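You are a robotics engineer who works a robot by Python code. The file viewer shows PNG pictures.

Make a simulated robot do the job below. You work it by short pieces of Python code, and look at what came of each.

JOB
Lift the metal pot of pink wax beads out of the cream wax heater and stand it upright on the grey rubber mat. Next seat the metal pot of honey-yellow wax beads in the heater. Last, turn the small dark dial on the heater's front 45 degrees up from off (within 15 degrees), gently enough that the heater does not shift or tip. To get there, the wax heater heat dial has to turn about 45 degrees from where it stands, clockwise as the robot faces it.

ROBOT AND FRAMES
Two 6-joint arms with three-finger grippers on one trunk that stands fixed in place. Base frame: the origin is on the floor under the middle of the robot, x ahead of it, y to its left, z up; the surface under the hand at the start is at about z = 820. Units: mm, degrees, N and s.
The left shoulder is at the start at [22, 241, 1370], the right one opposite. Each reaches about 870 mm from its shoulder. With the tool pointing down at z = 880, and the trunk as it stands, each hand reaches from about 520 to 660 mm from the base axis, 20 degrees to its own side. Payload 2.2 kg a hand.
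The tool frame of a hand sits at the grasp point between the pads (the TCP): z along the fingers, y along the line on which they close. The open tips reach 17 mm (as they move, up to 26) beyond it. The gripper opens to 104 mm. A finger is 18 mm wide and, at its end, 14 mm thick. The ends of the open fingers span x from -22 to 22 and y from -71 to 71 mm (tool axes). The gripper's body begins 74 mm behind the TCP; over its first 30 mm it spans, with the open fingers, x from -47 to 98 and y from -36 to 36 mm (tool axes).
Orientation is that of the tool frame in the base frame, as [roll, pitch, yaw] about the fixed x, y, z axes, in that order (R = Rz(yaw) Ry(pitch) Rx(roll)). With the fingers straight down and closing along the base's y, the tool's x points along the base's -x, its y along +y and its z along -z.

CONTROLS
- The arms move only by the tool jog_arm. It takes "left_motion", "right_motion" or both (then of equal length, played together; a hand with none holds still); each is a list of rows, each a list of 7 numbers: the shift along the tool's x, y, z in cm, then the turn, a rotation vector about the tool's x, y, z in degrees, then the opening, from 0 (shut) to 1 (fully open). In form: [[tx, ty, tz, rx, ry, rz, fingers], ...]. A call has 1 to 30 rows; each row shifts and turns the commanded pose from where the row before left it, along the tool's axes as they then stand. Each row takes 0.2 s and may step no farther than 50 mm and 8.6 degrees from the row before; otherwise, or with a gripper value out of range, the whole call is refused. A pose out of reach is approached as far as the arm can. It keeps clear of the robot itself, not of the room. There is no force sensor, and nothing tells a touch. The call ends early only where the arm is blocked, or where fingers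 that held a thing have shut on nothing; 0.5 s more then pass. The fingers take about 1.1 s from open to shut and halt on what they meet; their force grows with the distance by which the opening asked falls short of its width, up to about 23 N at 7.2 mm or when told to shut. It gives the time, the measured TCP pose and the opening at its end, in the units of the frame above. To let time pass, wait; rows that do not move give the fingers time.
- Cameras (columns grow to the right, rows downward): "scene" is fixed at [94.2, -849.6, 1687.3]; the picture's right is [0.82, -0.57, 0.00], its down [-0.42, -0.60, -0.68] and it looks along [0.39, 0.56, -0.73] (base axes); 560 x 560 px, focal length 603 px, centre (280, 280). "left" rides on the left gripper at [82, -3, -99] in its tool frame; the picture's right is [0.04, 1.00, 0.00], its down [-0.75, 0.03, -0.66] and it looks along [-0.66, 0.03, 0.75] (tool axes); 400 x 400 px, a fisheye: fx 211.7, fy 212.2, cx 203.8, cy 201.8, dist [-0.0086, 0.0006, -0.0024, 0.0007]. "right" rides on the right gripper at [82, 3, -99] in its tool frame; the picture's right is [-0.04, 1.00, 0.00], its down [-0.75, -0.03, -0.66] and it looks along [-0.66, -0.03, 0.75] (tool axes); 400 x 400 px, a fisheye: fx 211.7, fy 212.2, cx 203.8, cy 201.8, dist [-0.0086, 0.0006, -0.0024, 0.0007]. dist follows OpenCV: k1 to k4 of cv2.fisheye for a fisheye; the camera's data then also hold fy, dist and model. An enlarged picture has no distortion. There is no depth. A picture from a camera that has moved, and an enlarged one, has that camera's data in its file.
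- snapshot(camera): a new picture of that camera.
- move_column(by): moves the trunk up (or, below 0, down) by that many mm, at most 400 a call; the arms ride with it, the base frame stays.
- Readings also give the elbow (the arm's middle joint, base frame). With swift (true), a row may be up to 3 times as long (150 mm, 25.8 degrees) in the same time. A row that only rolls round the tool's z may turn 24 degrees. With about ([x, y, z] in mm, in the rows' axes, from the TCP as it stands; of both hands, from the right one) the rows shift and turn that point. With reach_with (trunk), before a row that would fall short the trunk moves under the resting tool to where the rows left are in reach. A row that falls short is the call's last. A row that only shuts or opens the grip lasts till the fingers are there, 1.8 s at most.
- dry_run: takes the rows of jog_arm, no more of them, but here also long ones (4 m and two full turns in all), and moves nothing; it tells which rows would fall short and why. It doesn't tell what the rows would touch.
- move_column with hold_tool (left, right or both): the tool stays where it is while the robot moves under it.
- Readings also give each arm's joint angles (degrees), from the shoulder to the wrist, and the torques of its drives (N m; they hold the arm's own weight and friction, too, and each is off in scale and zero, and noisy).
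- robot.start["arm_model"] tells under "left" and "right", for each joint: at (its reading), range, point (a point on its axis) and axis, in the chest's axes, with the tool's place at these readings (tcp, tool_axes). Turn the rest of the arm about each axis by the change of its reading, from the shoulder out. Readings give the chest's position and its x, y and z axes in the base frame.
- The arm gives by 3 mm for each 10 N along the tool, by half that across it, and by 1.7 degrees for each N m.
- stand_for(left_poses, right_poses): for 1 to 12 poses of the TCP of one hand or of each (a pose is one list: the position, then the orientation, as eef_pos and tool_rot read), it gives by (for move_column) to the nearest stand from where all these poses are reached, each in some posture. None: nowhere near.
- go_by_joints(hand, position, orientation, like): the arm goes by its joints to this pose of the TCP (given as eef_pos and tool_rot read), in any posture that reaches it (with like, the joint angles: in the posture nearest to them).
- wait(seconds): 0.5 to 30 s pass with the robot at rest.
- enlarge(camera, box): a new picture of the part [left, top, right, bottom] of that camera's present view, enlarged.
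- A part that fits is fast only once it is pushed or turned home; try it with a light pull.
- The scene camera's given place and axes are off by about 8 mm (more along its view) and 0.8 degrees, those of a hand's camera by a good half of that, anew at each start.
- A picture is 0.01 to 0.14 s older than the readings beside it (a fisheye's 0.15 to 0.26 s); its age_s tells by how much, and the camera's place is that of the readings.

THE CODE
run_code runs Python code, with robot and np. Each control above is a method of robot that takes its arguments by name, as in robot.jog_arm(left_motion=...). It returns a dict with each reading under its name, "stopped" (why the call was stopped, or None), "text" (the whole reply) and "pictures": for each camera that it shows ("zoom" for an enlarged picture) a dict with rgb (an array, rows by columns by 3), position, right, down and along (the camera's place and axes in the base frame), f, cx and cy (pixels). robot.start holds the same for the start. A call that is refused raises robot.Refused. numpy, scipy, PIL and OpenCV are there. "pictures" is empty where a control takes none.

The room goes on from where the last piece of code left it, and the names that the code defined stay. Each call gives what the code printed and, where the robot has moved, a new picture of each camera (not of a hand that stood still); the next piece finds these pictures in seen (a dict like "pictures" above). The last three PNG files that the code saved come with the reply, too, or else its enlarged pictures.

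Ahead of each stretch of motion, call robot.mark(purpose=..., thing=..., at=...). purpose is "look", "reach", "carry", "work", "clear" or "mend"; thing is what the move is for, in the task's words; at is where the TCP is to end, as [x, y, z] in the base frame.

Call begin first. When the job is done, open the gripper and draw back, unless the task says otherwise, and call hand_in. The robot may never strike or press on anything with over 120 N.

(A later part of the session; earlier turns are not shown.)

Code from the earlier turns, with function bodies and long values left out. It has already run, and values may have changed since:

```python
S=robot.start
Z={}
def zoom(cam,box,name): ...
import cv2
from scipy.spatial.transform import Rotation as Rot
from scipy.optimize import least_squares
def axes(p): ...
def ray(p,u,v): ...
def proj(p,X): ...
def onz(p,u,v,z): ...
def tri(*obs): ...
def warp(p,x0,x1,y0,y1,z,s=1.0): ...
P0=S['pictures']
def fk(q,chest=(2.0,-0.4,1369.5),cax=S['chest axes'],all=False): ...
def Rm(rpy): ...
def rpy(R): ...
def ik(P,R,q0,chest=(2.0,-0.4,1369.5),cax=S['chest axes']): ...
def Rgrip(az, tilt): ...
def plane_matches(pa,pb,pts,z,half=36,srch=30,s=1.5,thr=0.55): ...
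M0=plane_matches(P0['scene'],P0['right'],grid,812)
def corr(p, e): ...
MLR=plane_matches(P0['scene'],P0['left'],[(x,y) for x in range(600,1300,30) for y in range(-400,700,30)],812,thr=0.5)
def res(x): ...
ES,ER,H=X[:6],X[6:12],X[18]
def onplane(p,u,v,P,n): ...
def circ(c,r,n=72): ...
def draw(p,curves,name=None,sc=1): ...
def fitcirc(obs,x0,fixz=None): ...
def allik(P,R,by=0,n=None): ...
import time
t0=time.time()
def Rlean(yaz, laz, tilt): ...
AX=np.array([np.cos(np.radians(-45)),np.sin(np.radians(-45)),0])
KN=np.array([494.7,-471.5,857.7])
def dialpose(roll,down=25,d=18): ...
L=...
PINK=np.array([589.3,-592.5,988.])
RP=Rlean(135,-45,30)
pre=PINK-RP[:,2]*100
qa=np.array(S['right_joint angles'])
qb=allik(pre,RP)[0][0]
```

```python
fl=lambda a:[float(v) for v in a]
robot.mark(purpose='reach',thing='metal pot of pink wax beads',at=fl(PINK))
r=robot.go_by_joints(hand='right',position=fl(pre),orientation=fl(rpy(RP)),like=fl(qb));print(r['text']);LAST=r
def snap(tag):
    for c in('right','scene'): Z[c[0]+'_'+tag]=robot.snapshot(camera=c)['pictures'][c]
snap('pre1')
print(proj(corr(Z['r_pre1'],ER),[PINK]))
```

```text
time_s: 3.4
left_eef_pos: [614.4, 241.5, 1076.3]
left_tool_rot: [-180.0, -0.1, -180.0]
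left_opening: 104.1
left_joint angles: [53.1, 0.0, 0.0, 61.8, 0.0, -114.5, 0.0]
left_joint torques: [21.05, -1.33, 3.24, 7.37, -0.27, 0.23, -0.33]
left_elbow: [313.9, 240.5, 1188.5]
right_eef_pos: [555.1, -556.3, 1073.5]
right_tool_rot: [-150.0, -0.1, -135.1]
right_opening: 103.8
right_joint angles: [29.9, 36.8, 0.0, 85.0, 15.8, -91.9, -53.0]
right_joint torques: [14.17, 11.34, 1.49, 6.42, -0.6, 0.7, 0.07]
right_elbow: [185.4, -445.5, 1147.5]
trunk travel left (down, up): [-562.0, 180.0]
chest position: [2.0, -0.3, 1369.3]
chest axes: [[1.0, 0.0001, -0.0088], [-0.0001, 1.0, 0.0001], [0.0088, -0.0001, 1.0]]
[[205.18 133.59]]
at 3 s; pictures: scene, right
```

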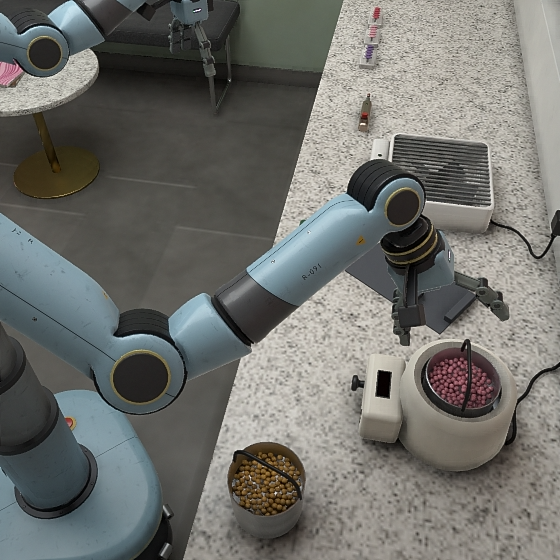

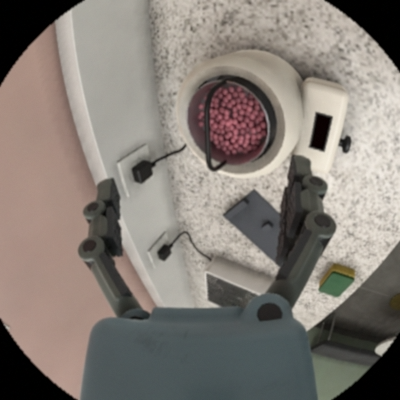

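```python
zoom('right',[165,45,315,195],'r_pink1')
grid2=[(x,y) for x in range(300,1000,30) for y in range(-950,-150,30)]
M1=plane_matches(corr(P0['scene'],ES),corr(Z['r_pre1'],ER),grid2,820,srch=12,half=30)
M01=plane_matches(corr(P0['right'],ER),corr(Z['r_pre1'],ER),grid2,820,srch=12,half=30,thr=.65)
print(len(M1),len(M01),np.median([m[3][2:] for m in M1],0),np.median([m[3][2:] for m in M01],0))
# views: name -> (picture, camera); each hand view also gets a small pose error of its own
VIEWS={'s':(P0['scene'],'s'),'l':(P0['left'],'l'),'r0':(P0['right'],'r'),'r1':(Z['r_pre1'],'r')}
PAIRS=[('s','r0',M0),('s','l',MLR),('s','r1',M1),('r0','r1',M01)]
def rays(p,uv):
    uv=np.array(uv,float)
    if p.get('model')=='fisheye':
        K=np.array([[p['f'],0,p['cx']],[0,p['fy'],p['cy']],[0,0,1]])
        xy=cv2.fisheye.undistortPoints(uv[None],K,np.array(p['dist'],float))[0]
    else: xy=(uv-[p['cx'],p['cy']])/p['f']
    return np.c_[xy,np.ones(len(xy))]@axes(p)
def bundle():
    rn=[k for k in VIEWS if VIEWS[k][1]=='r']
    def cams(x):
        o={}
        for k,(p,c) in VIEWS.items():
            e={'s':x[:6],'r':x[6:12],'l':x[12:18]}[c]
            if c=='r': i=19+6*rn.index(k);e=e+x[i:i+6]
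            o[k]=corr(p,e)
        return o
    def res(x):
        c=cams(x);h=x[18]
        o=[x[:3]/6,x[3:6]/.6,x[6:9]/3,x[9:12]/.35,x[12:15]/3,x[15:18]/.35,[(h-820)/5],x[19:]/np.tile([.5,.5,.5,.12,.12,.12],len(rn))]
        for a,b,M in PAIRS:
            if not M: continue
            d=rays(c[a],[m[0] for m in M]);Xp=c[a]['position']+d*((h-c[a]['position'][2])/d[:,2:])
            o.append(((proj(c[b],Xp)-[m[1] for m in M])/.4).ravel())
        return np.concatenate(o)
    s=least_squares(res,np.r_[np.zeros(18),820,np.zeros(6*len(rn))],loss='soft_l1');x=s.x
    print(x,'\nsd',np.sqrt(np.diag(np.linalg.inv(s.jac.T@s.jac)))[:19],np.median(abs(s.fun[len(x):]))*.4)
    return x[:6],x[6:12],x[18],{k:x[6:12]+x[19+6*i:25+6*i] for i,k in enumerate(rn)}
ES,ER,H,EV=bundle()
def arch(c,az,top):
    s=np.array([-52.5,-52,-49,-46,-42,-36,-30,-22,-15,-8,0]);dz=np.array([-45,-35,-20,-13,-8,-5,-3,-1.5,-.6,-.2,0])
    s=np.r_[s,-s[-2::-1]];dz=np.r_[dz,dz[-2::-1]]
    return np.c_[c[0]+s*np.cos(np.radians(az)),c[1]+s*np.sin(np.radians(az)),top+dz]
draw(corr(Z['r_pink1'],EV['r1']),[circ([589.5,-592,945],52.6),circ([589.5,-592.4,931],58.3),arch(PINK,45,988)],'o1',2);
```

```text
r_pink1 (400, 400, 3) {'position': array([ 460.5, -578.2, 1159.4]), 'right': array([-0.58,  0.64, -0.5 ]), 'down': array([0.32, 0.75, 0.58]), 'along': array([ 0.75,  0.18, -0.64]), 'f': 390.6, 'cx': 98.2, 'cy': 412.5, 'age_s': 0.253}
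52 72 [4.26 6.29] [4.08 6.56]
[ -1.    -4.87   7.84  -0.3   -0.79  -0.62   1.9   -2.77  -1.72   0.1    0.17   0.12   0.82  -2.81  -0.13  -0.04  -0.26  -0.05 821.35   0.09   0.1   -0.04
  -0.05   0.07  -0.01  -0.05  -0.16  -0.01   0.07  -0.04   0.02] 
sd [2.75 2.22 4.48 0.1  0.14 0.16 1.31 1.4  2.52 0.12 0.15 0.17 2.48 2.5  2.39 0.14 0.18 0.16 2.45] 0.06639169858743088
at 3 s; pictures: r_pink1.png, o1.png
```

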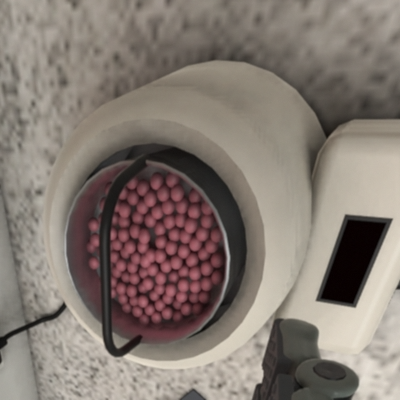

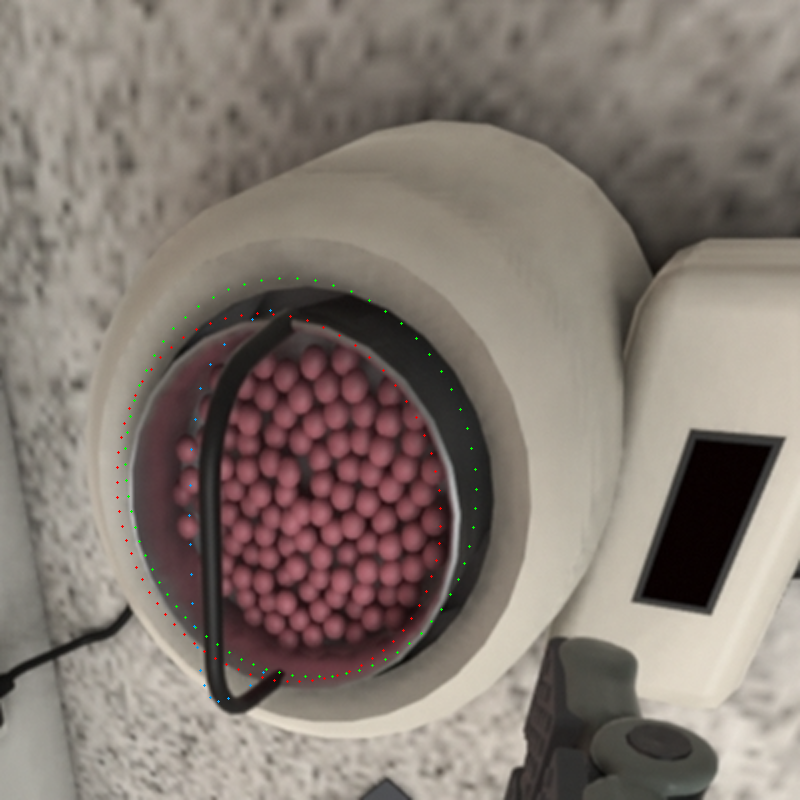

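```python
VOF={'r_heater':'r0','r_yel':'r0','r_mat':'r0','r_dial':'r0','r_pink1':'r1','r_pre1':'r1'}
def cam(k): return corr(Z[k],ES if k[0]=='s' else EV.get(VOF.get(k),ER))
def fitarch(obs,x0):
    # handle: vertical plane through c at azimuth az, profile top - a s^2 - b s^8
    def f(x):
        c=np.array([x[0],x[1],0]);d=np.array([np.cos(np.radians(x[3])),np.sin(np.radians(x[3])),0])
        s=np.linspace(-53,53,1061);cur=c+s[:,None]*d;cur[:,2]=x[2]-x[4]*(s/50)**2-x[5]*(s/50)**10
        o=[]
        for p,uvs in obs:
            for u,v in uvs:
                O,D=ray(p,u,v);w=cur-O;e=w-(w@D)[:,None]*D;i=np.linalg.norm(e,axis=1).argmin()
                t=cur[min(i+1,1060)]-cur[max(i-1,0)];n=np.cross(t,D);o.append(e[i]@n/np.linalg.norm(n))
        return o
    s=least_squares(f,x0,diff_step=1e-4);return s.x,np.round(s.fun,1)
def measure():
    global PR,WELL,PH,YR,YH
    sp,rh,sy,ry,r1=[cam(k) for k in('s_pink','r_heater','s_yel','r_yel','r_pink1')]
    h=lambda L:[(u/2,v/2) for u,v in L]
    PR=fitcirc([(sp,[(66,240),(82,180),(140,128),(220,102),(350,128),(440,185),(495,265),(505,330),(480,400),(420,447),(340,467),(230,445),(130,378),(80,305)]),(rh,[(130,249),(165,248),(200,257),(230,278),(245,310)]),(r1,h([(131,470),(150,392),(200,340),(265,319),(340,338),(410,400),(452,470),(461,525),(440,610),(385,668),(320,686),(170,595)]))],[588,-593,940,54]);print('pink rim',PR)
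    WELL=fitcirc([(sp,[(34,280),(45,222),(75,178),(50,345),(110,425),(200,487),(320,519),(420,503),(485,450),(512,370)]),(rh,[(105,241),(150,226),(200,233),(235,258),(253,295)]),(r1,h([(195,330),(250,297),(310,287),(370,303),(440,362),(482,440),(493,510),(478,580),(440,638)]))],[588,-593,930,60]);print('well',WELL)
    PH=fitarch([(sp,[(279,112),(290,85),(320,110),(321,200),(322,290),(312,370),(296,425),(287,460)]),(rh,[(98,280),(98,303),(110,323),(135,339),(160,352),(190,365),(208,368),(220,358)]),(r1,h([(280,332),(250,357),(225,390),(212,450),(211,520),(212,600),(215,670),(235,705),(262,692)]))],[589,-592,988,45,7,15]);print('pink handle',PH)
    YR=fitcirc([(sy,[(81,250),(95,190),(160,108),(270,77),(370,108),(430,180),(447,255),(435,320),(360,402),(265,430),(170,403),(100,330)]),(ry,[(195,107),(160,122),(135,170),(131,215),(141,265),(190,335),(250,358),(270,140),(230,113)])],[279,-544,900,54]);print('yel rim',YR)
    YH=fitarch([(sy,[(113,165),(118,135),(135,124),(170,137),(220,160),(270,187),(320,216),(370,247),(398,275),(415,315)]),(ry,[(156,295),(170,278),(200,254),(230,230),(260,206),(285,190)])],[279,-543,948,-65,7,15]);print('yel handle',YH)
    for uv in [(381,447),(517,314),(178,104),(35,217)]: print('mat',onz(cam('s_mat'),*uv,H+3))
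    print('blk',tri((cam('s_mat'),298,297),(cam('r_mat'),155,204)))
    for a,b,c in [((302,157),(185,345),(712,615)),((416,174),(137,392),(631,602)),((398,391),(2,293),(691,429)),((280,373),(49,240),(786,437))]: print('disp',tri((cam('s_dial'),*a),(cam('r_dial'),*b),(r1,c[0]/2,c[1]/2)))
measure()
zoom('right',[315,110,375,170],'r_dial1');VOF['r_dial1']='r1'
```

```text
pink rim (array([ 586.67, -587.57,  946.35,   52.26]), array([ 0.1,  0.7,  0.1,  1. , -0.2,  0.5,  0.9,  0.7,  0.6,  0.1,  0.3, -0.9, -1.5, -0.9, -0. , -0.9, -0.2,  0.3,  1. , -0.4,  1.2,  1. ,  0.8, -0.4, -1.3,
        0.5,  1.1,  0.9,  0.2, -1. , -4.3,  0. ]))
well (array([ 587.57, -587.81,  931.95,   58.21]), array([ 0.3,  0.2, -0.2, -0.4, -1.8, -1.5,  0.1,  1. ,  0.3, -0.5,  0.7,  0.6,  1.6, -0.4, -0.8, -0.1, -0.1,  0.3,  0.1, -0.5, -0.1,  0.6,  0.5,  0.3,  0. ]))
pink handle (array([ 586.63, -587.51,  987.69,   45.33,    5.76,   27.75]), array([-0.2,  0.2,  0.6, -0. ,  0.1, -0.1, -0.2,  0.4,  0.3, -0. ,  0.5,  0.4,  0.1, -0.2, -0.3,  0.2, -0.5, -0.1,  0.2, -0.3, -0.5, -0.4,  0.2, -0.1,  0.2]))
yel rim (array([ 278.23, -539.65,  906.85,   52.58]), array([ 0.1, -0.1,  0.7,  0.3,  0.2, -0.3,  0.1,  0.9,  0.3,  0.4, -0.5, -0.4,  0.2,  0.6, -0.2, -0.2,  0. , -0.9, -0.5, -0.5, -0.3,  0. ]))
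yel handle (array([ 278.08, -538.99,  946.81,  -64.13,    4.44,   26.07]), array([ 0.4, -0.4, -0. ,  0.5, -0.1, -0.1, -0. , -0.1, -0.1, -0. , -0.3,  0.6,  0.1, -0.2, -0.2,  0.1]))
mat [ 701.   -457.73  824.35]
mat [ 821.04 -434.35  824.35]
mat [ 778.91 -214.47  824.35]
mat [ 656.58 -238.44  824.35]
blk (array([ 723.45, -370.13,  839.32]), [0.3, 0.3])
disp (array([ 519.58, -486.43,  897.3 ]), [0.1, 0.1, 0.2])
disp (array([ 535.29, -501.8 ,  897.16]), [0.2, 0.1, 0.1])
disp (array([ 500.84, -536.2 ,  896.62]), [0.1, 0.3, 0.2])
disp (array([ 485.34, -520.78,  896.24]), [0.0, 0.2, 0.1])
r_dial1 (400, 400, 3) {'position': array([ 460.5, -578.2, 1159.4]), 'right': array([-0.58,  0.64, -0.5 ]), 'down': array([0.32, 0.75, 0.58]), 'along': array([ 0.75,  0.18, -0.64]), 'f': 686.9, 'cx': -403.2, 'cy': 472.1, 'age_s': 0.253}
at 3 s; pictures: r_dial1.png
```

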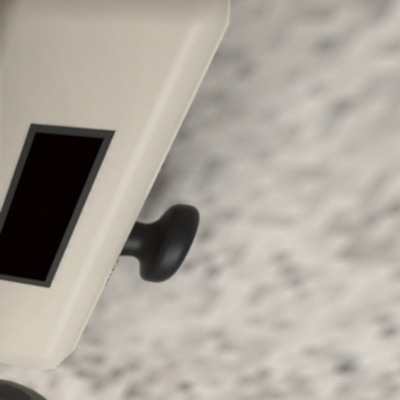

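```python
from scipy.spatial.transform import Slerp
from scipy.interpolate import PchipInterpolator
def cur(): return np.array(LAST['right_eef_pos'],float),Rm(LAST['right_tool_rot'])
def torows(poses,grips,start=None):
    P,R=start or cur();rows=[]
    for (p,r),g in zip(poses,grips):
        rows.append(fl(np.r_[R.T@(p-P)/10,Rot.from_matrix(R.T@r).as_rotvec(degrees=True),g]));P,R=p,r
    return rows
def ease(n,a=True,b=True):
    t=np.arange(1,n+1)/n
    return (1-np.cos(np.pi*t))/2 if a and b else (np.sin(np.pi*t/2) if b else (1-np.cos(np.pi*t/2) if a else t))
def line(A,B,ss):
    sl=Slerp([0,1],Rot.from_matrix([A[1],B[1]]));return [(A[0]+(B[0]-A[0])*s,sl(min(s,1)).as_matrix()) for s in ss]
def check(poses,show=True):
    q=np.array(LAST['right_joint angles'])
    for P,R in poses:
        q2,e=ik(P,R,q,np.array(LAST['chest position']),LAST['chest axes'])
        if show or e>.5: print(P,q2,round(e,1),'dq',round(abs(q2-q).max(),1))
        q=q2
def brief(r): print({k:r[k] for k in('stopped','time_s','right_eef_pos','right_tool_rot','right_opening','right_joint angles','right_joint torques','chest position')})
def jog(rows,**k):
    global LAST
    LAST=robot.jog_arm(right_motion=rows,**k);brief(LAST)
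    if LAST['stopped']: print(LAST['text'])
    return LAST
PINK=PH[0][:3].copy();RP=Rlean(135.3,-44.7,30);GP=PINK-RP[:,2]*5
ps=line(cur(),(GP,RP),ease(7));rows=torows(ps,[.85,.7,.55,.42,.42,.42,.42])
print(robot.dry_run(right_motion=rows)['text'])
robot.mark(purpose='reach',thing='metal pot of pink wax beads',at=fl(GP))
jog(rows);print(GP)
zoom('right',[120,110,300,290],'r_g1');zoom('scene',[410,290,520,400],'s_g1');
```

```text
every row is in reach
{'stopped': None, 'time_s': 5.7, 'right_eef_pos': [582.9, -588.4, 992.6], 'right_tool_rot': [-149.8, 0.1, -134.5], 'right_opening': 43.4, 'right_joint angles': [32.8, 32.6, 0.0, 65.6, 12.0, -75.3, -58.0], 'right_joint torques': [15.31, 11.08, 1.64, 7.29, -0.55, 0.63, 0.05], 'chest position': [2.1, -0.4, 1369.3]}
[ 584.85 -585.75  992.02]
r_g1 (400, 400, 3) {'position': array([ 488.2, -610.4, 1078.7]), 'right': array([-0.59,  0.64, -0.5 ]), 'down': array([0.31, 0.75, 0.58]), 'along': array([ 0.75,  0.19, -0.64]), 'f': 407.2, 'cx': 184.1, 'cy': 204.3, 'age_s': 0.231}
s_g1 (560, 560, 3) {'position': array([  94.2, -849.6, 1687.3]), 'right': array([ 0.82, -0.57,  0.  ]), 'down': array([-0.42, -0.6 , -0.68]), 'along': array([ 0.39,  0.56, -0.73]), 'f': 3070.2, 'cx': -661.8, 'cy': -50.9, 'age_s': 0.033}
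at 6 s; pictures: scene, right, r_g1.png, s_g1.png
```

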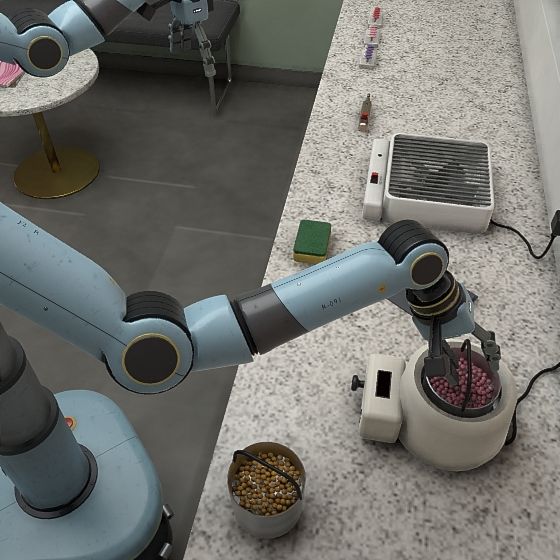

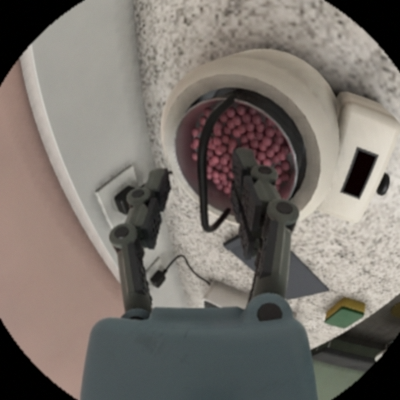

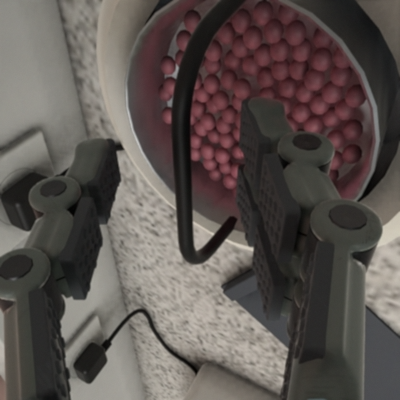

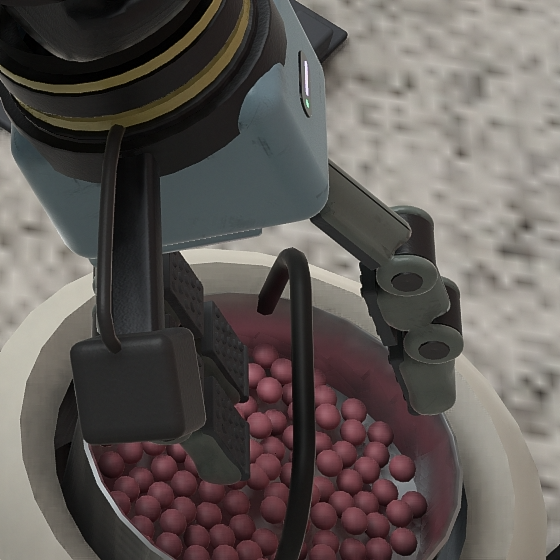

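```python
snap('g1f')
M2=plane_matches(corr(P0['scene'],ES),corr(Z['r_g1f'],ER),grid2,H,srch=12,half=30)
M12=plane_matches(cam('r_pre1'),corr(Z['r_g1f'],ER),grid2,H,srch=12,half=30,thr=.7)
print(len(M2),len(M12),np.median([m[3][2:] for m in M2],0),np.median([m[3][2:] for m in M12],0))
VIEWS['r2']=(Z['r_g1f'],'r');PAIRS+=[('s','r2',M2),('r1','r2',M12)];VOF['r_g1']='r2';VOF['r_g1f']='r2'
ES,ER,H,EV=bundle();measure()
draw(cam('r_g1'),[circ(PR[0][:3],52.4),circ(WELL[0][:3],58.3),arch(PH[0],PH[0][3],PH[0][2])],'o1',2)
P,R=cur();print('handle in tool',R.T@(PH[0][:3]-P))
jog([[-.25,0,0,0,0,0,.3],[0,0,0,0,0,0,0]])
zoom('right',[120,110,300,290],'r_g2');zoom('scene',[410,310,520,420],'s_g2');
```

```text
34 42 [-0.14 -2.14] [-0.08 -2.07]
[ -1.33  -4.77   7.85  -0.3   -0.72  -0.55   1.39  -2.3   -1.62   0.09   0.14   0.16  -0.64  -1.76   0.55  -0.05  -0.36   0.02 822.09   0.05   0.06  -0.14
  -0.05   0.02   0.01  -0.23  -0.87  -0.61   0.14  -0.08   0.02   0.21   0.42   1.89  -0.04   0.07  -0.01] 
sd [2.76 2.07 4.21 0.1  0.13 0.15 1.33 1.39 2.51 0.11 0.13 0.16 2.6  2.29 2.39 0.13 0.19 0.15 2.46] 0.06307670458781445
pink rim (array([ 586.52, -588.61,  946.95,   52.22]), array([ 0.1,  0.7,  0.1,  1. , -0.3,  0.4,  0.8,  0.7,  0.6,  0.1,  0.3, -0.8, -1.4, -0.8, -0. , -0.9, -0.3,  0.3,  1. , -0.3,  1.2,  1. ,  0.8, -0.4, -1.3,
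        0.5,  1.1,  0.9,  0.2, -1. , -4.2,  0. ]))
well (array([ 587.42, -588.85,  932.54,   58.17]), array([ 0.3,  0.2, -0.2, -0.4, -1.7, -1.4,  0.1,  1. ,  0.3, -0.5,  0.7,  0.5,  1.5, -0.4, -0.8, -0.1, -0.1,  0.3,  0.1, -0.6, -0.1,  0.6,  0.5,  0.3,  0. ]))
pink handle (array([ 586.47, -588.53,  988.28,   45.23,    5.76,   27.9 ]), array([-0.3,  0.2,  0.6, -0. ,  0.1, -0.1, -0.2,  0.4,  0.3, -0. ,  0.5,  0.4,  0.1, -0.2, -0.3,  0.1, -0.5, -0.1,  0.2, -0.2, -0.5, -0.4,  0.2, -0.1,  0.2]))
yel rim (array([ 278.4 , -540.23,  907.47,   52.53]), array([ 0.1, -0.1,  0.7,  0.3,  0.2, -0.3,  0.1,  0.9,  0.3,  0.4, -0.5, -0.4,  0.2,  0.6, -0.2, -0.2,  0. , -0.9, -0.5, -0.5, -0.4,  0. ]))
yel handle (array([ 278.25, -539.54,  947.34,  -64.24,    4.44,   26.23]), array([ 0.4, -0.4, -0. ,  0.5, -0.1, -0.1, -0. , -0.1, -0.1, -0. , -0.3,  0.6,  0.1, -0.2, -0.2,  0.1]))
mat [ 700.93 -459.14  825.09]
mat [ 820.91 -435.98  825.09]
mat [ 779.18 -216.25  825.09]
mat [ 656.91 -239.99  825.09]
blk (array([ 723.56, -371.62,  839.97]), [0.3, 0.3])
disp (array([ 519.64, -487.45,  897.95]), [0.1, 0.1, 0.2])
disp (array([ 535.31, -502.83,  897.8 ]), [0.2, 0.1, 0.1])
disp (array([ 500.84, -537.15,  897.26]), [0.2, 0.3, 0.2])
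disp (array([ 485.37, -521.71,  896.89]), [0.1, 0.2, 0.1])
handle in tool [-2.4  -0.11  5.06]
{'stopped': None, 'time_s': 7.2, 'right_eef_pos': [585.7, -583.8, 991.3], 'right_tool_rot': [-150.1, 0.0, -134.6], 'right_opening': 0.1, 'right_joint angles': [33.3, 32.2, 0.0, 65.2, 11.5, -75.4, -58.1], 'right_joint torques': [18.65, 11.25, 1.6, 8.61, -0.94, 1.04, 0.05], 'chest position': [2.9, -0.6, 1370.9]}
r_g2 (400, 400, 3) {'position': array([ 491.4, -607.2, 1076.4]), 'right': array([-0.59,  0.64, -0.5 ]), 'down': array([0.32, 0.75, 0.58]), 'along': array([ 0.75,  0.19, -0.64]), 'f': 407.2, 'cx': 184.1, 'cy': 204.3, 'age_s': 0.228}
s_g2 (560, 560, 3) {'position': array([  94.2, -849.6, 1687.3]), 'right': array([ 0.82, -0.57,  0.  ]), 'down': array([-0.42, -0.6 , -0.68]), 'along': array([ 0.39,  0.56, -0.73]), 'f': 3070.2, 'cx': -661.8, 'cy': -152.7, 'age_s': 0.03}
at 7 s; pictures: scene, right, o1.png, r_g2.png, s_g2.png
```

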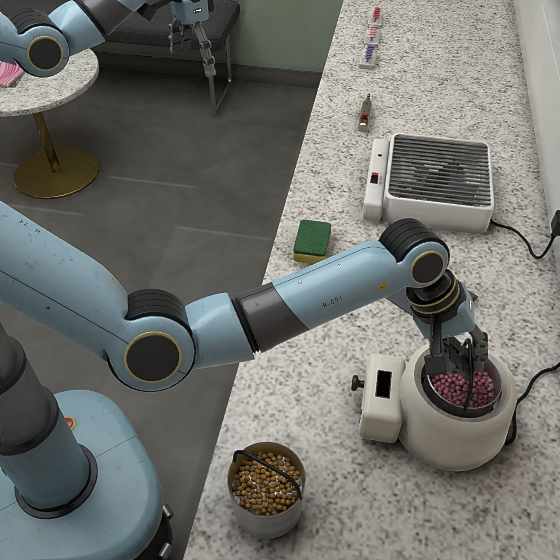

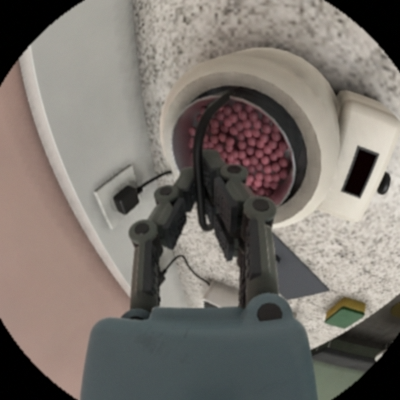

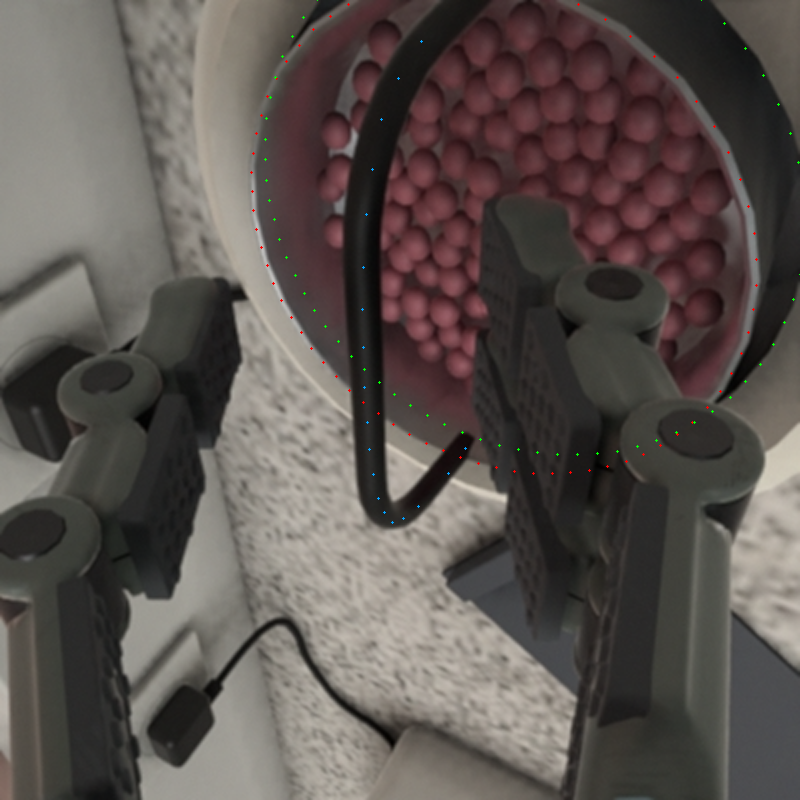

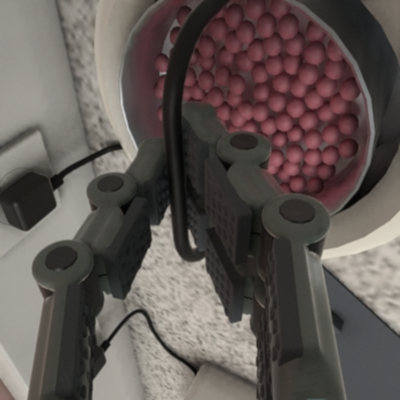

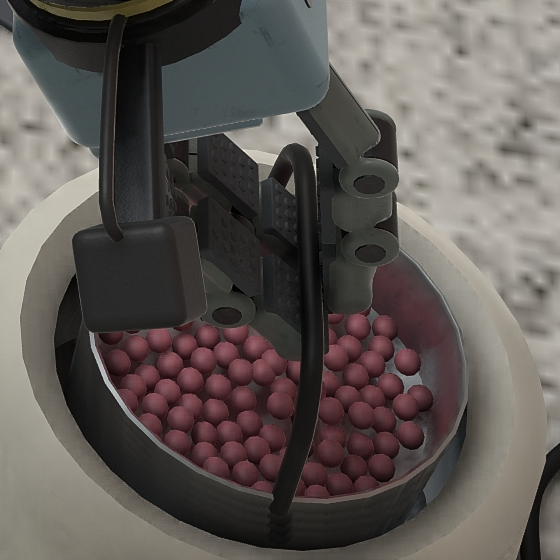

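```python
zoom('right',[165,140,255,230],'r_g3');zoom('scene',[445,335,500,390],'s_g3');
```

```text
r_g3 (400, 400, 3) {'position': array([ 491.4, -607.2, 1076.4]), 'right': array([-0.59,  0.64, -0.5 ]), 'down': array([0.32, 0.75, 0.58]), 'along': array([ 0.75,  0.19, -0.64]), 'f': 897.8, 'cx': 171.3, 'cy': 276.1, 'age_s': 0.228}
s_g3 (560, 560, 3) {'position': array([  94.2, -849.6, 1687.3]), 'right': array([ 0.82, -0.57,  0.  ]), 'down': array([-0.42, -0.6 , -0.68]), 'along': array([ 0.39,  0.56, -0.73]), 'f': 6140.3, 'cx': -1680.0, 'cy': -560.0, 'age_s': 0.03}
at 7 s; pictures: r_g3.png, s_g3.png
```

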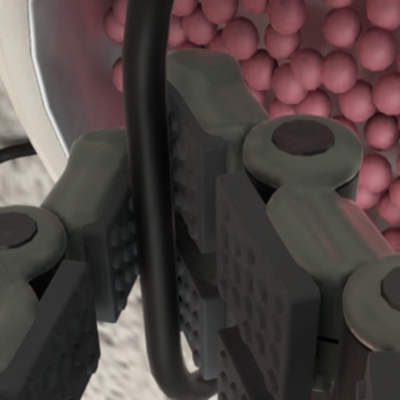

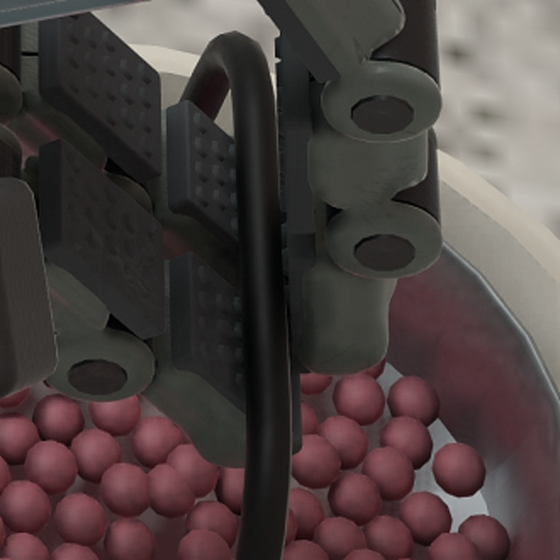

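```python
MAT=np.array([[700.93,-459.14],[820.91,-435.98],[779.18,-216.25],[656.91,-239.99]])
endc=(MAT[2]+MAT[3])/2;u=((MAT[0]+MAT[1])/2-endc);Lm=np.linalg.norm(u);u/=Lm
print(Lm,(np.array([723.56,-371.62])-endc)@u)
SPOT=endc+u*68;print(SPOT)
robot.mark(purpose='carry',thing='metal pot of pink wax beads',at=fl([*SPOT,954]))
P,R=cur();G1=(P.copy(),R.copy())
ps=line((P,R),(P+[0,0,105],R),ease(9));check(ps,False)
jog(torows(ps,[0]*9));snap('up1')
zoom('right',[150,70,320,240],'r_up1z');zoom('scene',[410,270,560,420],'s_up1z');
```

```text
223.58930928154862 141.89451064071133
[ 731.08 -294.86]
{'stopped': None, 'time_s': 9.5, 'right_eef_pos': [586.8, -583.4, 1097.4], 'right_tool_rot': [-150.1, 0.0, -134.6], 'right_opening': 0.1, 'right_joint angles': [39.0, 35.9, 0.0, 74.3, 14.1, -89.8, -59.2], 'right_joint torques': [18.89, 11.88, 1.54, 7.95, -0.76, 1.12, -0.03], 'chest position': [2.9, -0.5, 1370.9]}
r_up1z (400, 400, 3) {'position': array([ 490.4, -608.5, 1183.5]), 'right': array([-0.59,  0.64, -0.5 ]), 'down': array([0.31, 0.75, 0.59]), 'along': array([ 0.75,  0.19, -0.64]), 'f': 387.3, 'cx': 117.0, 'cy': 320.3, 'age_s': 0.224}
s_up1z (560, 560, 3) {'position': array([  94.2, -849.6, 1687.3]), 'right': array([ 0.82, -0.57,  0.  ]), 'down': array([-0.42, -0.6 , -0.68]), 'along': array([ 0.39,  0.56, -0.73]), 'f': 2251.5, 'cx': -485.3, 'cy': 37.3, 'age_s': 0.026}
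at 10 s; pictures: scene, right, r_up1z.png, s_up1z.png
```

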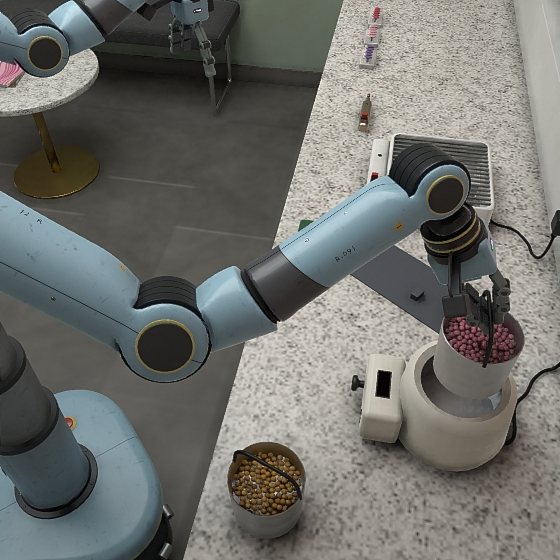

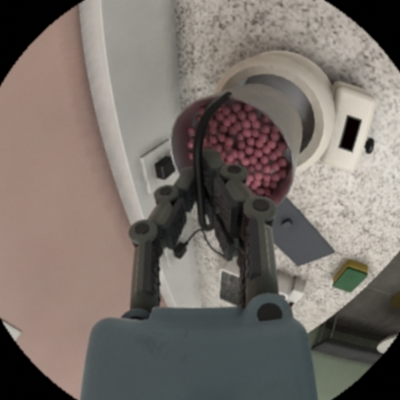

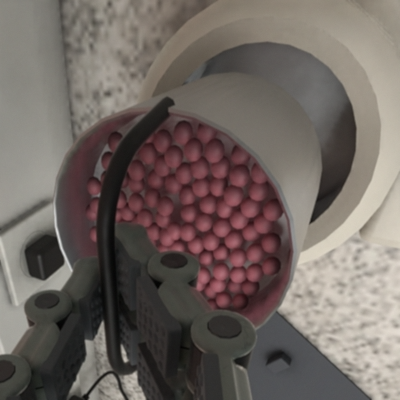

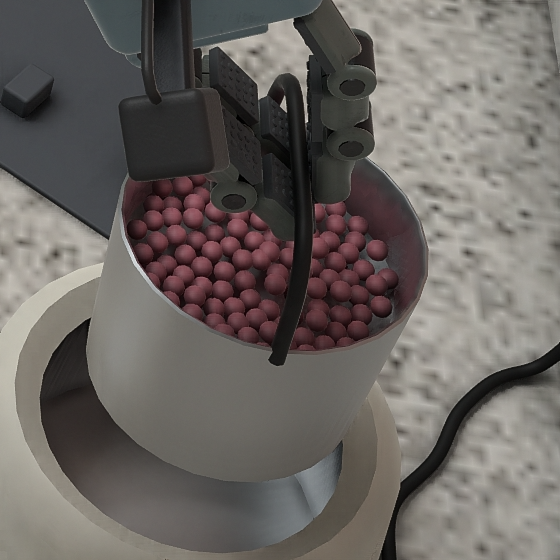

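```python
def fitpot(rim,bot,x0,r=52.4,hh=None):
    def f(x):
        n=np.array([np.tan(np.radians(x[3])),np.tan(np.radians(x[4])),1]);n/=np.linalg.norm(n);o=[]
        for obs,c,rr in((rim,x[:3],r),(bot,x[:3]-n*x[5],x[6])):
            for p,uvs in obs:
                o+=[np.linalg.norm(onplane(p,u,v,c,n)-c)-rr for u,v in uvs]
        return o+[(x[5]-85)/3,(x[6]-52.4)/2]
    s=least_squares(f,np.r_[x0,0,0,85,52]);return s.x,np.round(s.fun,1)
su,ru=cam('s_up1z'),cam('r_up1z')
print(fitpot([(su,[(121,205),(130,250),(165,295),(220,332),(320,353),(380,335),(418,298),(429,255),(415,205),(375,165)]),(ru,[(54,200),(65,155),(100,120),(135,107),(200,115),(250,150),(285,200),(294,245),(282,295),(62,250)])],
 [(su,[(88,365),(105,405),(150,447),(200,472),(255,482),(305,472),(335,450)]),(ru,[(215,74),(250,74),(285,90),(310,122),(320,155)])],[587,-587,1050]))
print('yellow',fitpot([(cam('s_yel'),[(81,250),(95,190),(160,108),(270,77),(370,108),(430,180),(447,255),(435,320),(360,402),(265,430),(170,403),(100,330)]),(cam('r_yel'),[(195,107),(160,122),(135,170),(131,215),(141,265),(190,335),(250,358),(270,140),(230,113)])],[(cam('s_yel'),[(130,450),(165,492),(215,521),(270,530),(330,517),(385,477),(415,430)])],[278,-540,907]))
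def spline(wps,n,ss=None):
    # smooth path through waypoints (P,R), eased by arc length
    P=np.array([w[0] for w in wps]);Rs=Rot.from_matrix([w[1] for w in wps])
    rv=(Rs*Rs[0].inv()).as_rotvec()
    d=np.r_[0,np.cumsum(np.linalg.norm(np.diff(P,axis=0),axis=1)+1e-6)]
    f=PchipInterpolator(d,np.c_[P,rv]);t=np.linspace(0,d[-1],2000);Y=f(t)
    a=np.r_[0,np.cumsum(np.linalg.norm(np.diff(Y*[1,1,1,250,250,250],axis=0),axis=1))]
    ss=ease(n) if ss is None else ss
    Y=f(np.interp(ss*a[-1],a,t));return [(y[:3],(Rot.from_rotvec(y[3:])*Rs[0]).as_matrix()) for y in Y]
Rz=lambda a:Rot.from_euler('z',a,degrees=True).as_matrix()
P,R=cur()
ps=spline([(P,R),(np.array([650,-455,1095]),Rz(16)@R),(np.array([718,-322,1045]),Rz(32)@R),(np.array([729,-294,975]),Rz(35)@R)],16);check(ps)
rows=torows(ps,[0]*16);print(np.array(rows));print(robot.dry_run(right_motion=rows)['text'])
```

```text
(array([ 587.89, -590.69, 1055.33,   -0.13,    0.78,   82.55,   50.  ]), array([-0. , -0.2, -1.2, -1.2, -0.3, -0.8, -0.5,  0.2,  1.3, -0.1, -1.2, -0. ,  0.4,  1. ,  1.4,  0.8,  0.8,  0.2, -0.8, -1.4,  0.3,  0.1, -0.9, -0.4,  0.6,
        0.7,  0. , -0.5,  0. ,  0.2, -0.4, -0.4, -0.8, -1.2]))
yellow (array([ 278.33, -540.51,  907.91,   -0.21,   -1.03,   85.76,   50.46]), array([ 0.3, -0. ,  0.5,  0. ,  0.1, -0.3,  0.2,  0.8, -0. ,  0.1, -0.6, -0.2,  0.2,  0.6, -0.2, -0.2,  0.1, -0.9, -0.4, -0.3, -0.3, -0.7, -0.3,  0.2,  0.5,
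        0.4, -0.1, -0.4,  0.3, -1. ]))
[ 588.35 -580.21 1097.4 ] [ 39.26  35.14   0.    73.87  13.49 -89.62 -59.54] 0.0 dq 0.8
[ 592.93 -570.75 1097.38] [ 39.52  34.09   0.    74.19  12.96 -89.8  -60.32] 0.0 dq 1.0
[ 600.4  -555.39 1097.28] [ 39.98  32.35   0.    74.58  12.06 -90.04 -61.61] 0.0 dq 1.7
[ 610.5  -534.71 1097.04] [ 40.68  29.96   0.    74.84  10.81 -90.23 -63.41] 0.0 dq 2.4
[ 622.88 -509.52 1096.58] [ 41.62  27.     0.    74.77   9.25 -90.25 -65.66] 0.0 dq 3.0
[ 637.12 -480.78 1095.85] [ 42.81  23.59   0.    74.17   7.46 -89.97 -68.26] 0.0 dq 3.4
[ 652.72 -449.61 1094.72] [ 44.25  19.91   0.    72.86   5.57 -89.27 -71.06] 0.0 dq 3.7
[ 669.3  -417.57 1089.97] [ 45.74  16.17   0.    70.46   3.72 -87.64 -73.85] 0.0 dq 3.7
[ 685.84 -386.18 1081.09] [ 47.19  12.63   0.    66.99   2.08 -85.04 -76.44] 0.0 dq 3.5
[ 701.21 -356.74 1068.76] [ 48.6    9.49   0.    62.65   0.74 -81.68 -78.69] 0.0 dq 4.3
[ 714.06 -330.84 1052.82] [ 49.83   6.89   0.    57.77  -0.28 -77.74 -80.46] 0.0 dq 4.9
[ 722.08 -312.3  1031.18] [ 50.42   5.11   0.    52.91  -0.99 -73.31 -81.47] 0.0 dq 4.9
[ 726.06 -302.62 1008.27] [ 50.69   4.17   0.    48.33  -1.41 -68.94 -81.86] 0.0 dq 4.6
[ 728.01 -297.35  990.23] [ 51.02   3.66   0.    44.51  -1.68 -65.41 -81.98] 0.0 dq 3.8
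[ 728.8  -294.77  978.87] [ 51.3    3.4    0.    41.94  -1.85 -63.12 -81.99] 0.0 dq 2.6
[ 729. -294.  975.] [ 51.42   3.33   0.    41.03  -1.91 -62.32 -81.98] 0.0 dq 0.9
[[-0.34  0.1  -0.06 -0.   -0.2  -0.35  0.  ]
 [-1.    0.29 -0.16  0.   -0.6  -1.04  0.  ]
 [-1.63  0.44 -0.24 -0.   -0.96 -1.68  0.  ]
 [-2.22  0.53 -0.28  0.   -1.29 -2.25  0.  ]
 [-2.74  0.54 -0.26 -0.   -1.57 -2.72  0.  ]
 [-3.17  0.47 -0.19  0.   -1.77 -3.09  0.  ]
 [-3.47  0.33 -0.06  0.   -1.91 -3.32  0.  ]
 [-3.61  0.27  0.39 -0.   -1.95 -3.4   0.  ]
 [-3.54  0.24  0.89  0.   -1.91 -3.32  0.  ]
 [-3.29  0.24  1.28  0.   -1.77 -3.08  0.  ]
 [-2.85  0.37  1.63 -0.   -1.52 -2.64  0.  ]
 [-1.99  0.78  2.05  0.   -1.03 -1.79  0.  ]
 [-1.03  0.97  2.08 -0.   -0.53 -0.92  0.  ]
 [-0.55  0.82  1.61  0.   -0.27 -0.48  0.  ]
 [-0.27  0.54  1.    0.   -0.13 -0.22  0.  ]
 [-0.08  0.19  0.34 -0.   -0.04 -0.06  0.  ]]
every row is in reach
at 10 s; pictures: scene
```

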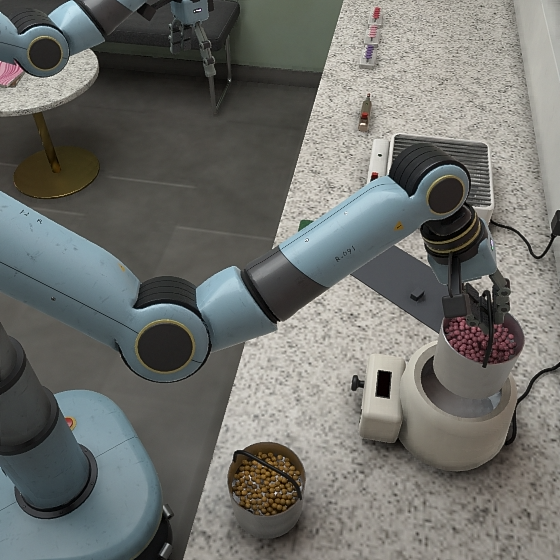

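```python
P,R=cur();RM=Rz(35)@R
robot.mark(purpose='carry',thing='metal pot of pink wax beads',at=[726.,-290.5,953.])
ps=spline([(P,R),(np.array([650,-455,1095]),Rz(16)@R),(np.array([716,-316,1045]),Rz(32)@R),(np.array([726.3,-290.5,985]),RM),(np.array([726.5,-290.2,961]),RM)],19);check(ps,False)
jog(torows(ps,[0]*19));snap('mat1')
zoom('right',[150,70,320,240],'r_mat1z');zoom('scene',[335,190,475,330],'s_mat1z');zoom('scene',[400,325,520,445],'s_well');
```

```text
{'stopped': None, 'time_s': 14.4, 'right_eef_pos': [725.1, -291.1, 962.7], 'right_tool_rot': [-149.9, 0.2, -99.7], 'right_opening': 0.1, 'right_joint angles': [50.1, 3.2, 0.0, 41.4, -1.9, -61.1, -81.5], 'right_joint torques': [24.24, 1.29, 1.53, 10.34, -0.32, 1.33, 0.0], 'chest position': [3.0, -0.2, 1370.9]}
r_mat1z (400, 400, 3) {'position': array([ 660.5, -366.3, 1045.6]), 'right': array([-0.84,  0.19, -0.5 ]), 'down': array([-0.17,  0.79,  0.59]), 'along': array([ 0.51,  0.58, -0.64]), 'f': 387.3, 'cx': 117.0, 'cy': 320.3, 'age_s': 0.23}
s_mat1z (560, 560, 3) {'position': array([  94.2, -849.6, 1687.3]), 'right': array([ 0.82, -0.57,  0.  ]), 'down': array([-0.42, -0.6 , -0.68]), 'along': array([ 0.39,  0.56, -0.73]), 'f': 2412.3, 'cx': -220.0, 'cy': 360.0, 'age_s': 0.033}
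s_well (560, 560, 3) {'position': array([  94.2, -849.6, 1687.3]), 'right': array([ 0.82, -0.57,  0.  ]), 'down': array([-0.42, -0.6 , -0.68]), 'along': array([ 0.39,  0.56, -0.73]), 'f': 2814.3, 'cx': -560.0, 'cy': -210.0, 'age_s': 0.033}
at 14 s; pictures: scene, right, r_mat1z.png, s_mat1z.png, s_well.png
```

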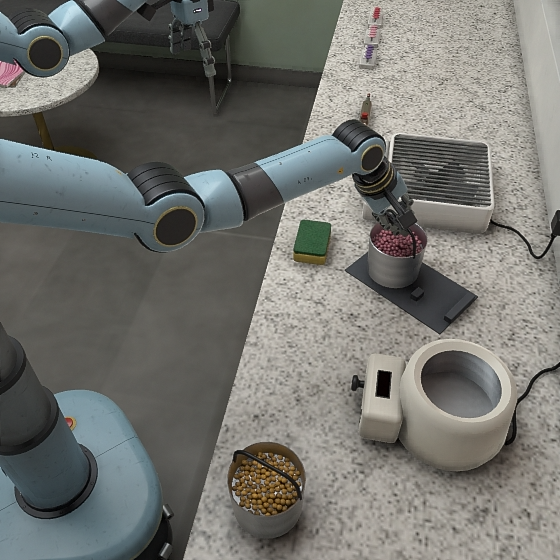

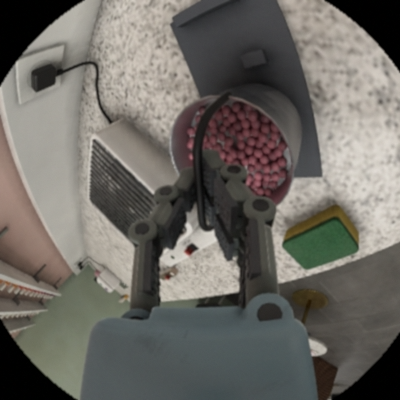

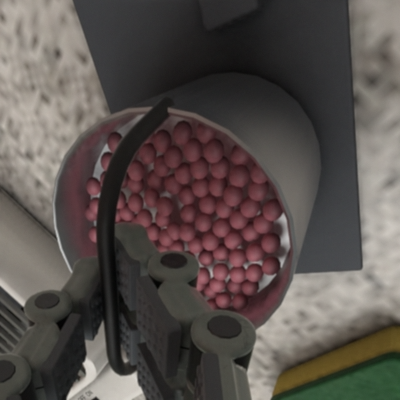

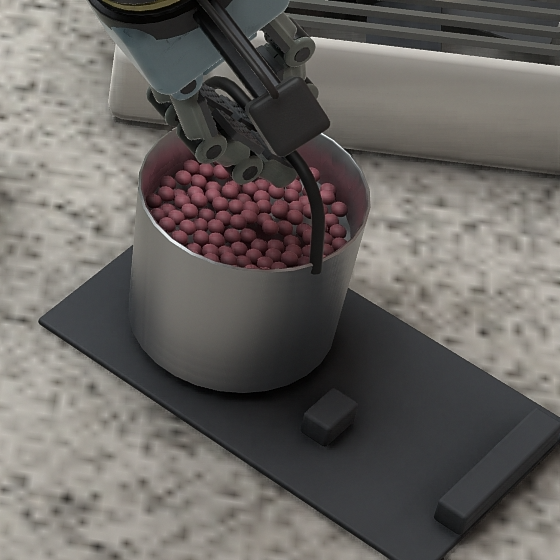

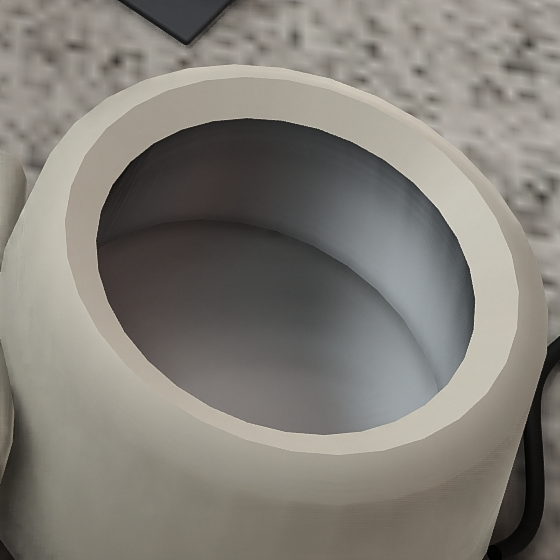

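```python
su,ru=cam('s_mat1z'),cam('r_mat1z')
print(fitpot([(su,[(139,180),(148,212),(180,244),(220,263),(270,270),(335,255),(362,228),(370,200),(360,168),(335,143),(150,148)]),(ru,[(53,200),(64,155),(99,120),(135,107),(200,115),(250,150),(285,200),(294,245),(282,295),(61,250)])],
 [(su,[(132,325),(150,356),(190,383),(240,392),(285,386),(320,364)]),(ru,[(215,74),(250,74),(285,90),(310,122),(320,155)])],[731,-295,920]))
print(fitcirc([(cam('s_well'),[(97,245),(108,190),(150,146),(250,118),(330,133),(410,183),(460,245),(475,315),(455,375),(405,417),(325,435),(230,415),(150,360),(108,298)])],[587,-589,932.5,58],932.5))
P,R=cur()
jog(torows(line((P,R),(P+[0,0,-10.5],R),ease(3)),[0]*3))
zoom('right',[150,70,320,240],'r_mat2z');zoom('scene',[335,190,475,330],'s_mat2z');
```

```text
(array([ 730.39, -295.86,  917.84,   -0.69,    0.1 ,   85.47,   49.38]), array([ 0.8,  0.3, -0.4, -0.4, -0.6, -0.1, -0.7, -0.5, -0.4, -1. ,  1.3, -0. ,  0.8,  0.7,  0.9,  1. ,  0.3,  0.3, -0.4, -1.4, -0.1, -0. ,  0.2,  0.5, -0.3,
        0. ,  0. ,  0.3,  0.2, -0. , -0.8, -0.8,  0.2, -1.5]))
(array([ 586.57, -588.86,  932.5 ,   57.88]), array([-0.1,  0.6,  0.1,  0.2,  0. , -0.8,  0. ,  0.2,  0.3,  0.2,  0.2, -0.1, -0.5, -0.2,  0. ]))
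{'stopped': None, 'time_s': 15.3, 'right_eef_pos': [726.8, -291.5, 955.2], 'right_tool_rot': [-149.6, 0.3, -99.8], 'right_opening': 0.1, 'right_joint angles': [50.3, 3.1, 0.0, 39.6, -2.1, -59.2, -81.4], 'right_joint torques': [18.26, 0.75, 1.5, 6.77, -0.08, 0.04, 0.09], 'chest position': [2.9, 0.6, 1369.2]}
r_mat2z (400, 400, 3) {'position': array([ 660. , -364.4, 1039.4]), 'right': array([-0.84,  0.19, -0.51]), 'down': array([-0.18,  0.79,  0.58]), 'along': array([ 0.51,  0.58, -0.63]), 'f': 387.3, 'cx': 117.0, 'cy': 320.3, 'age_s': 0.245}
s_mat2z (560, 560, 3) {'position': array([  94.2, -849.6, 1687.3]), 'right': array([ 0.82, -0.57,  0.  ]), 'down': array([-0.42, -0.6 , -0.68]), 'along': array([ 0.39,  0.56, -0.73]), 'f': 2412.3, 'cx': -220.0, 'cy': 360.0, 'age_s': 0.047}
at 15 s; pictures: scene, right, r_mat2z.png, s_mat2z.png
```

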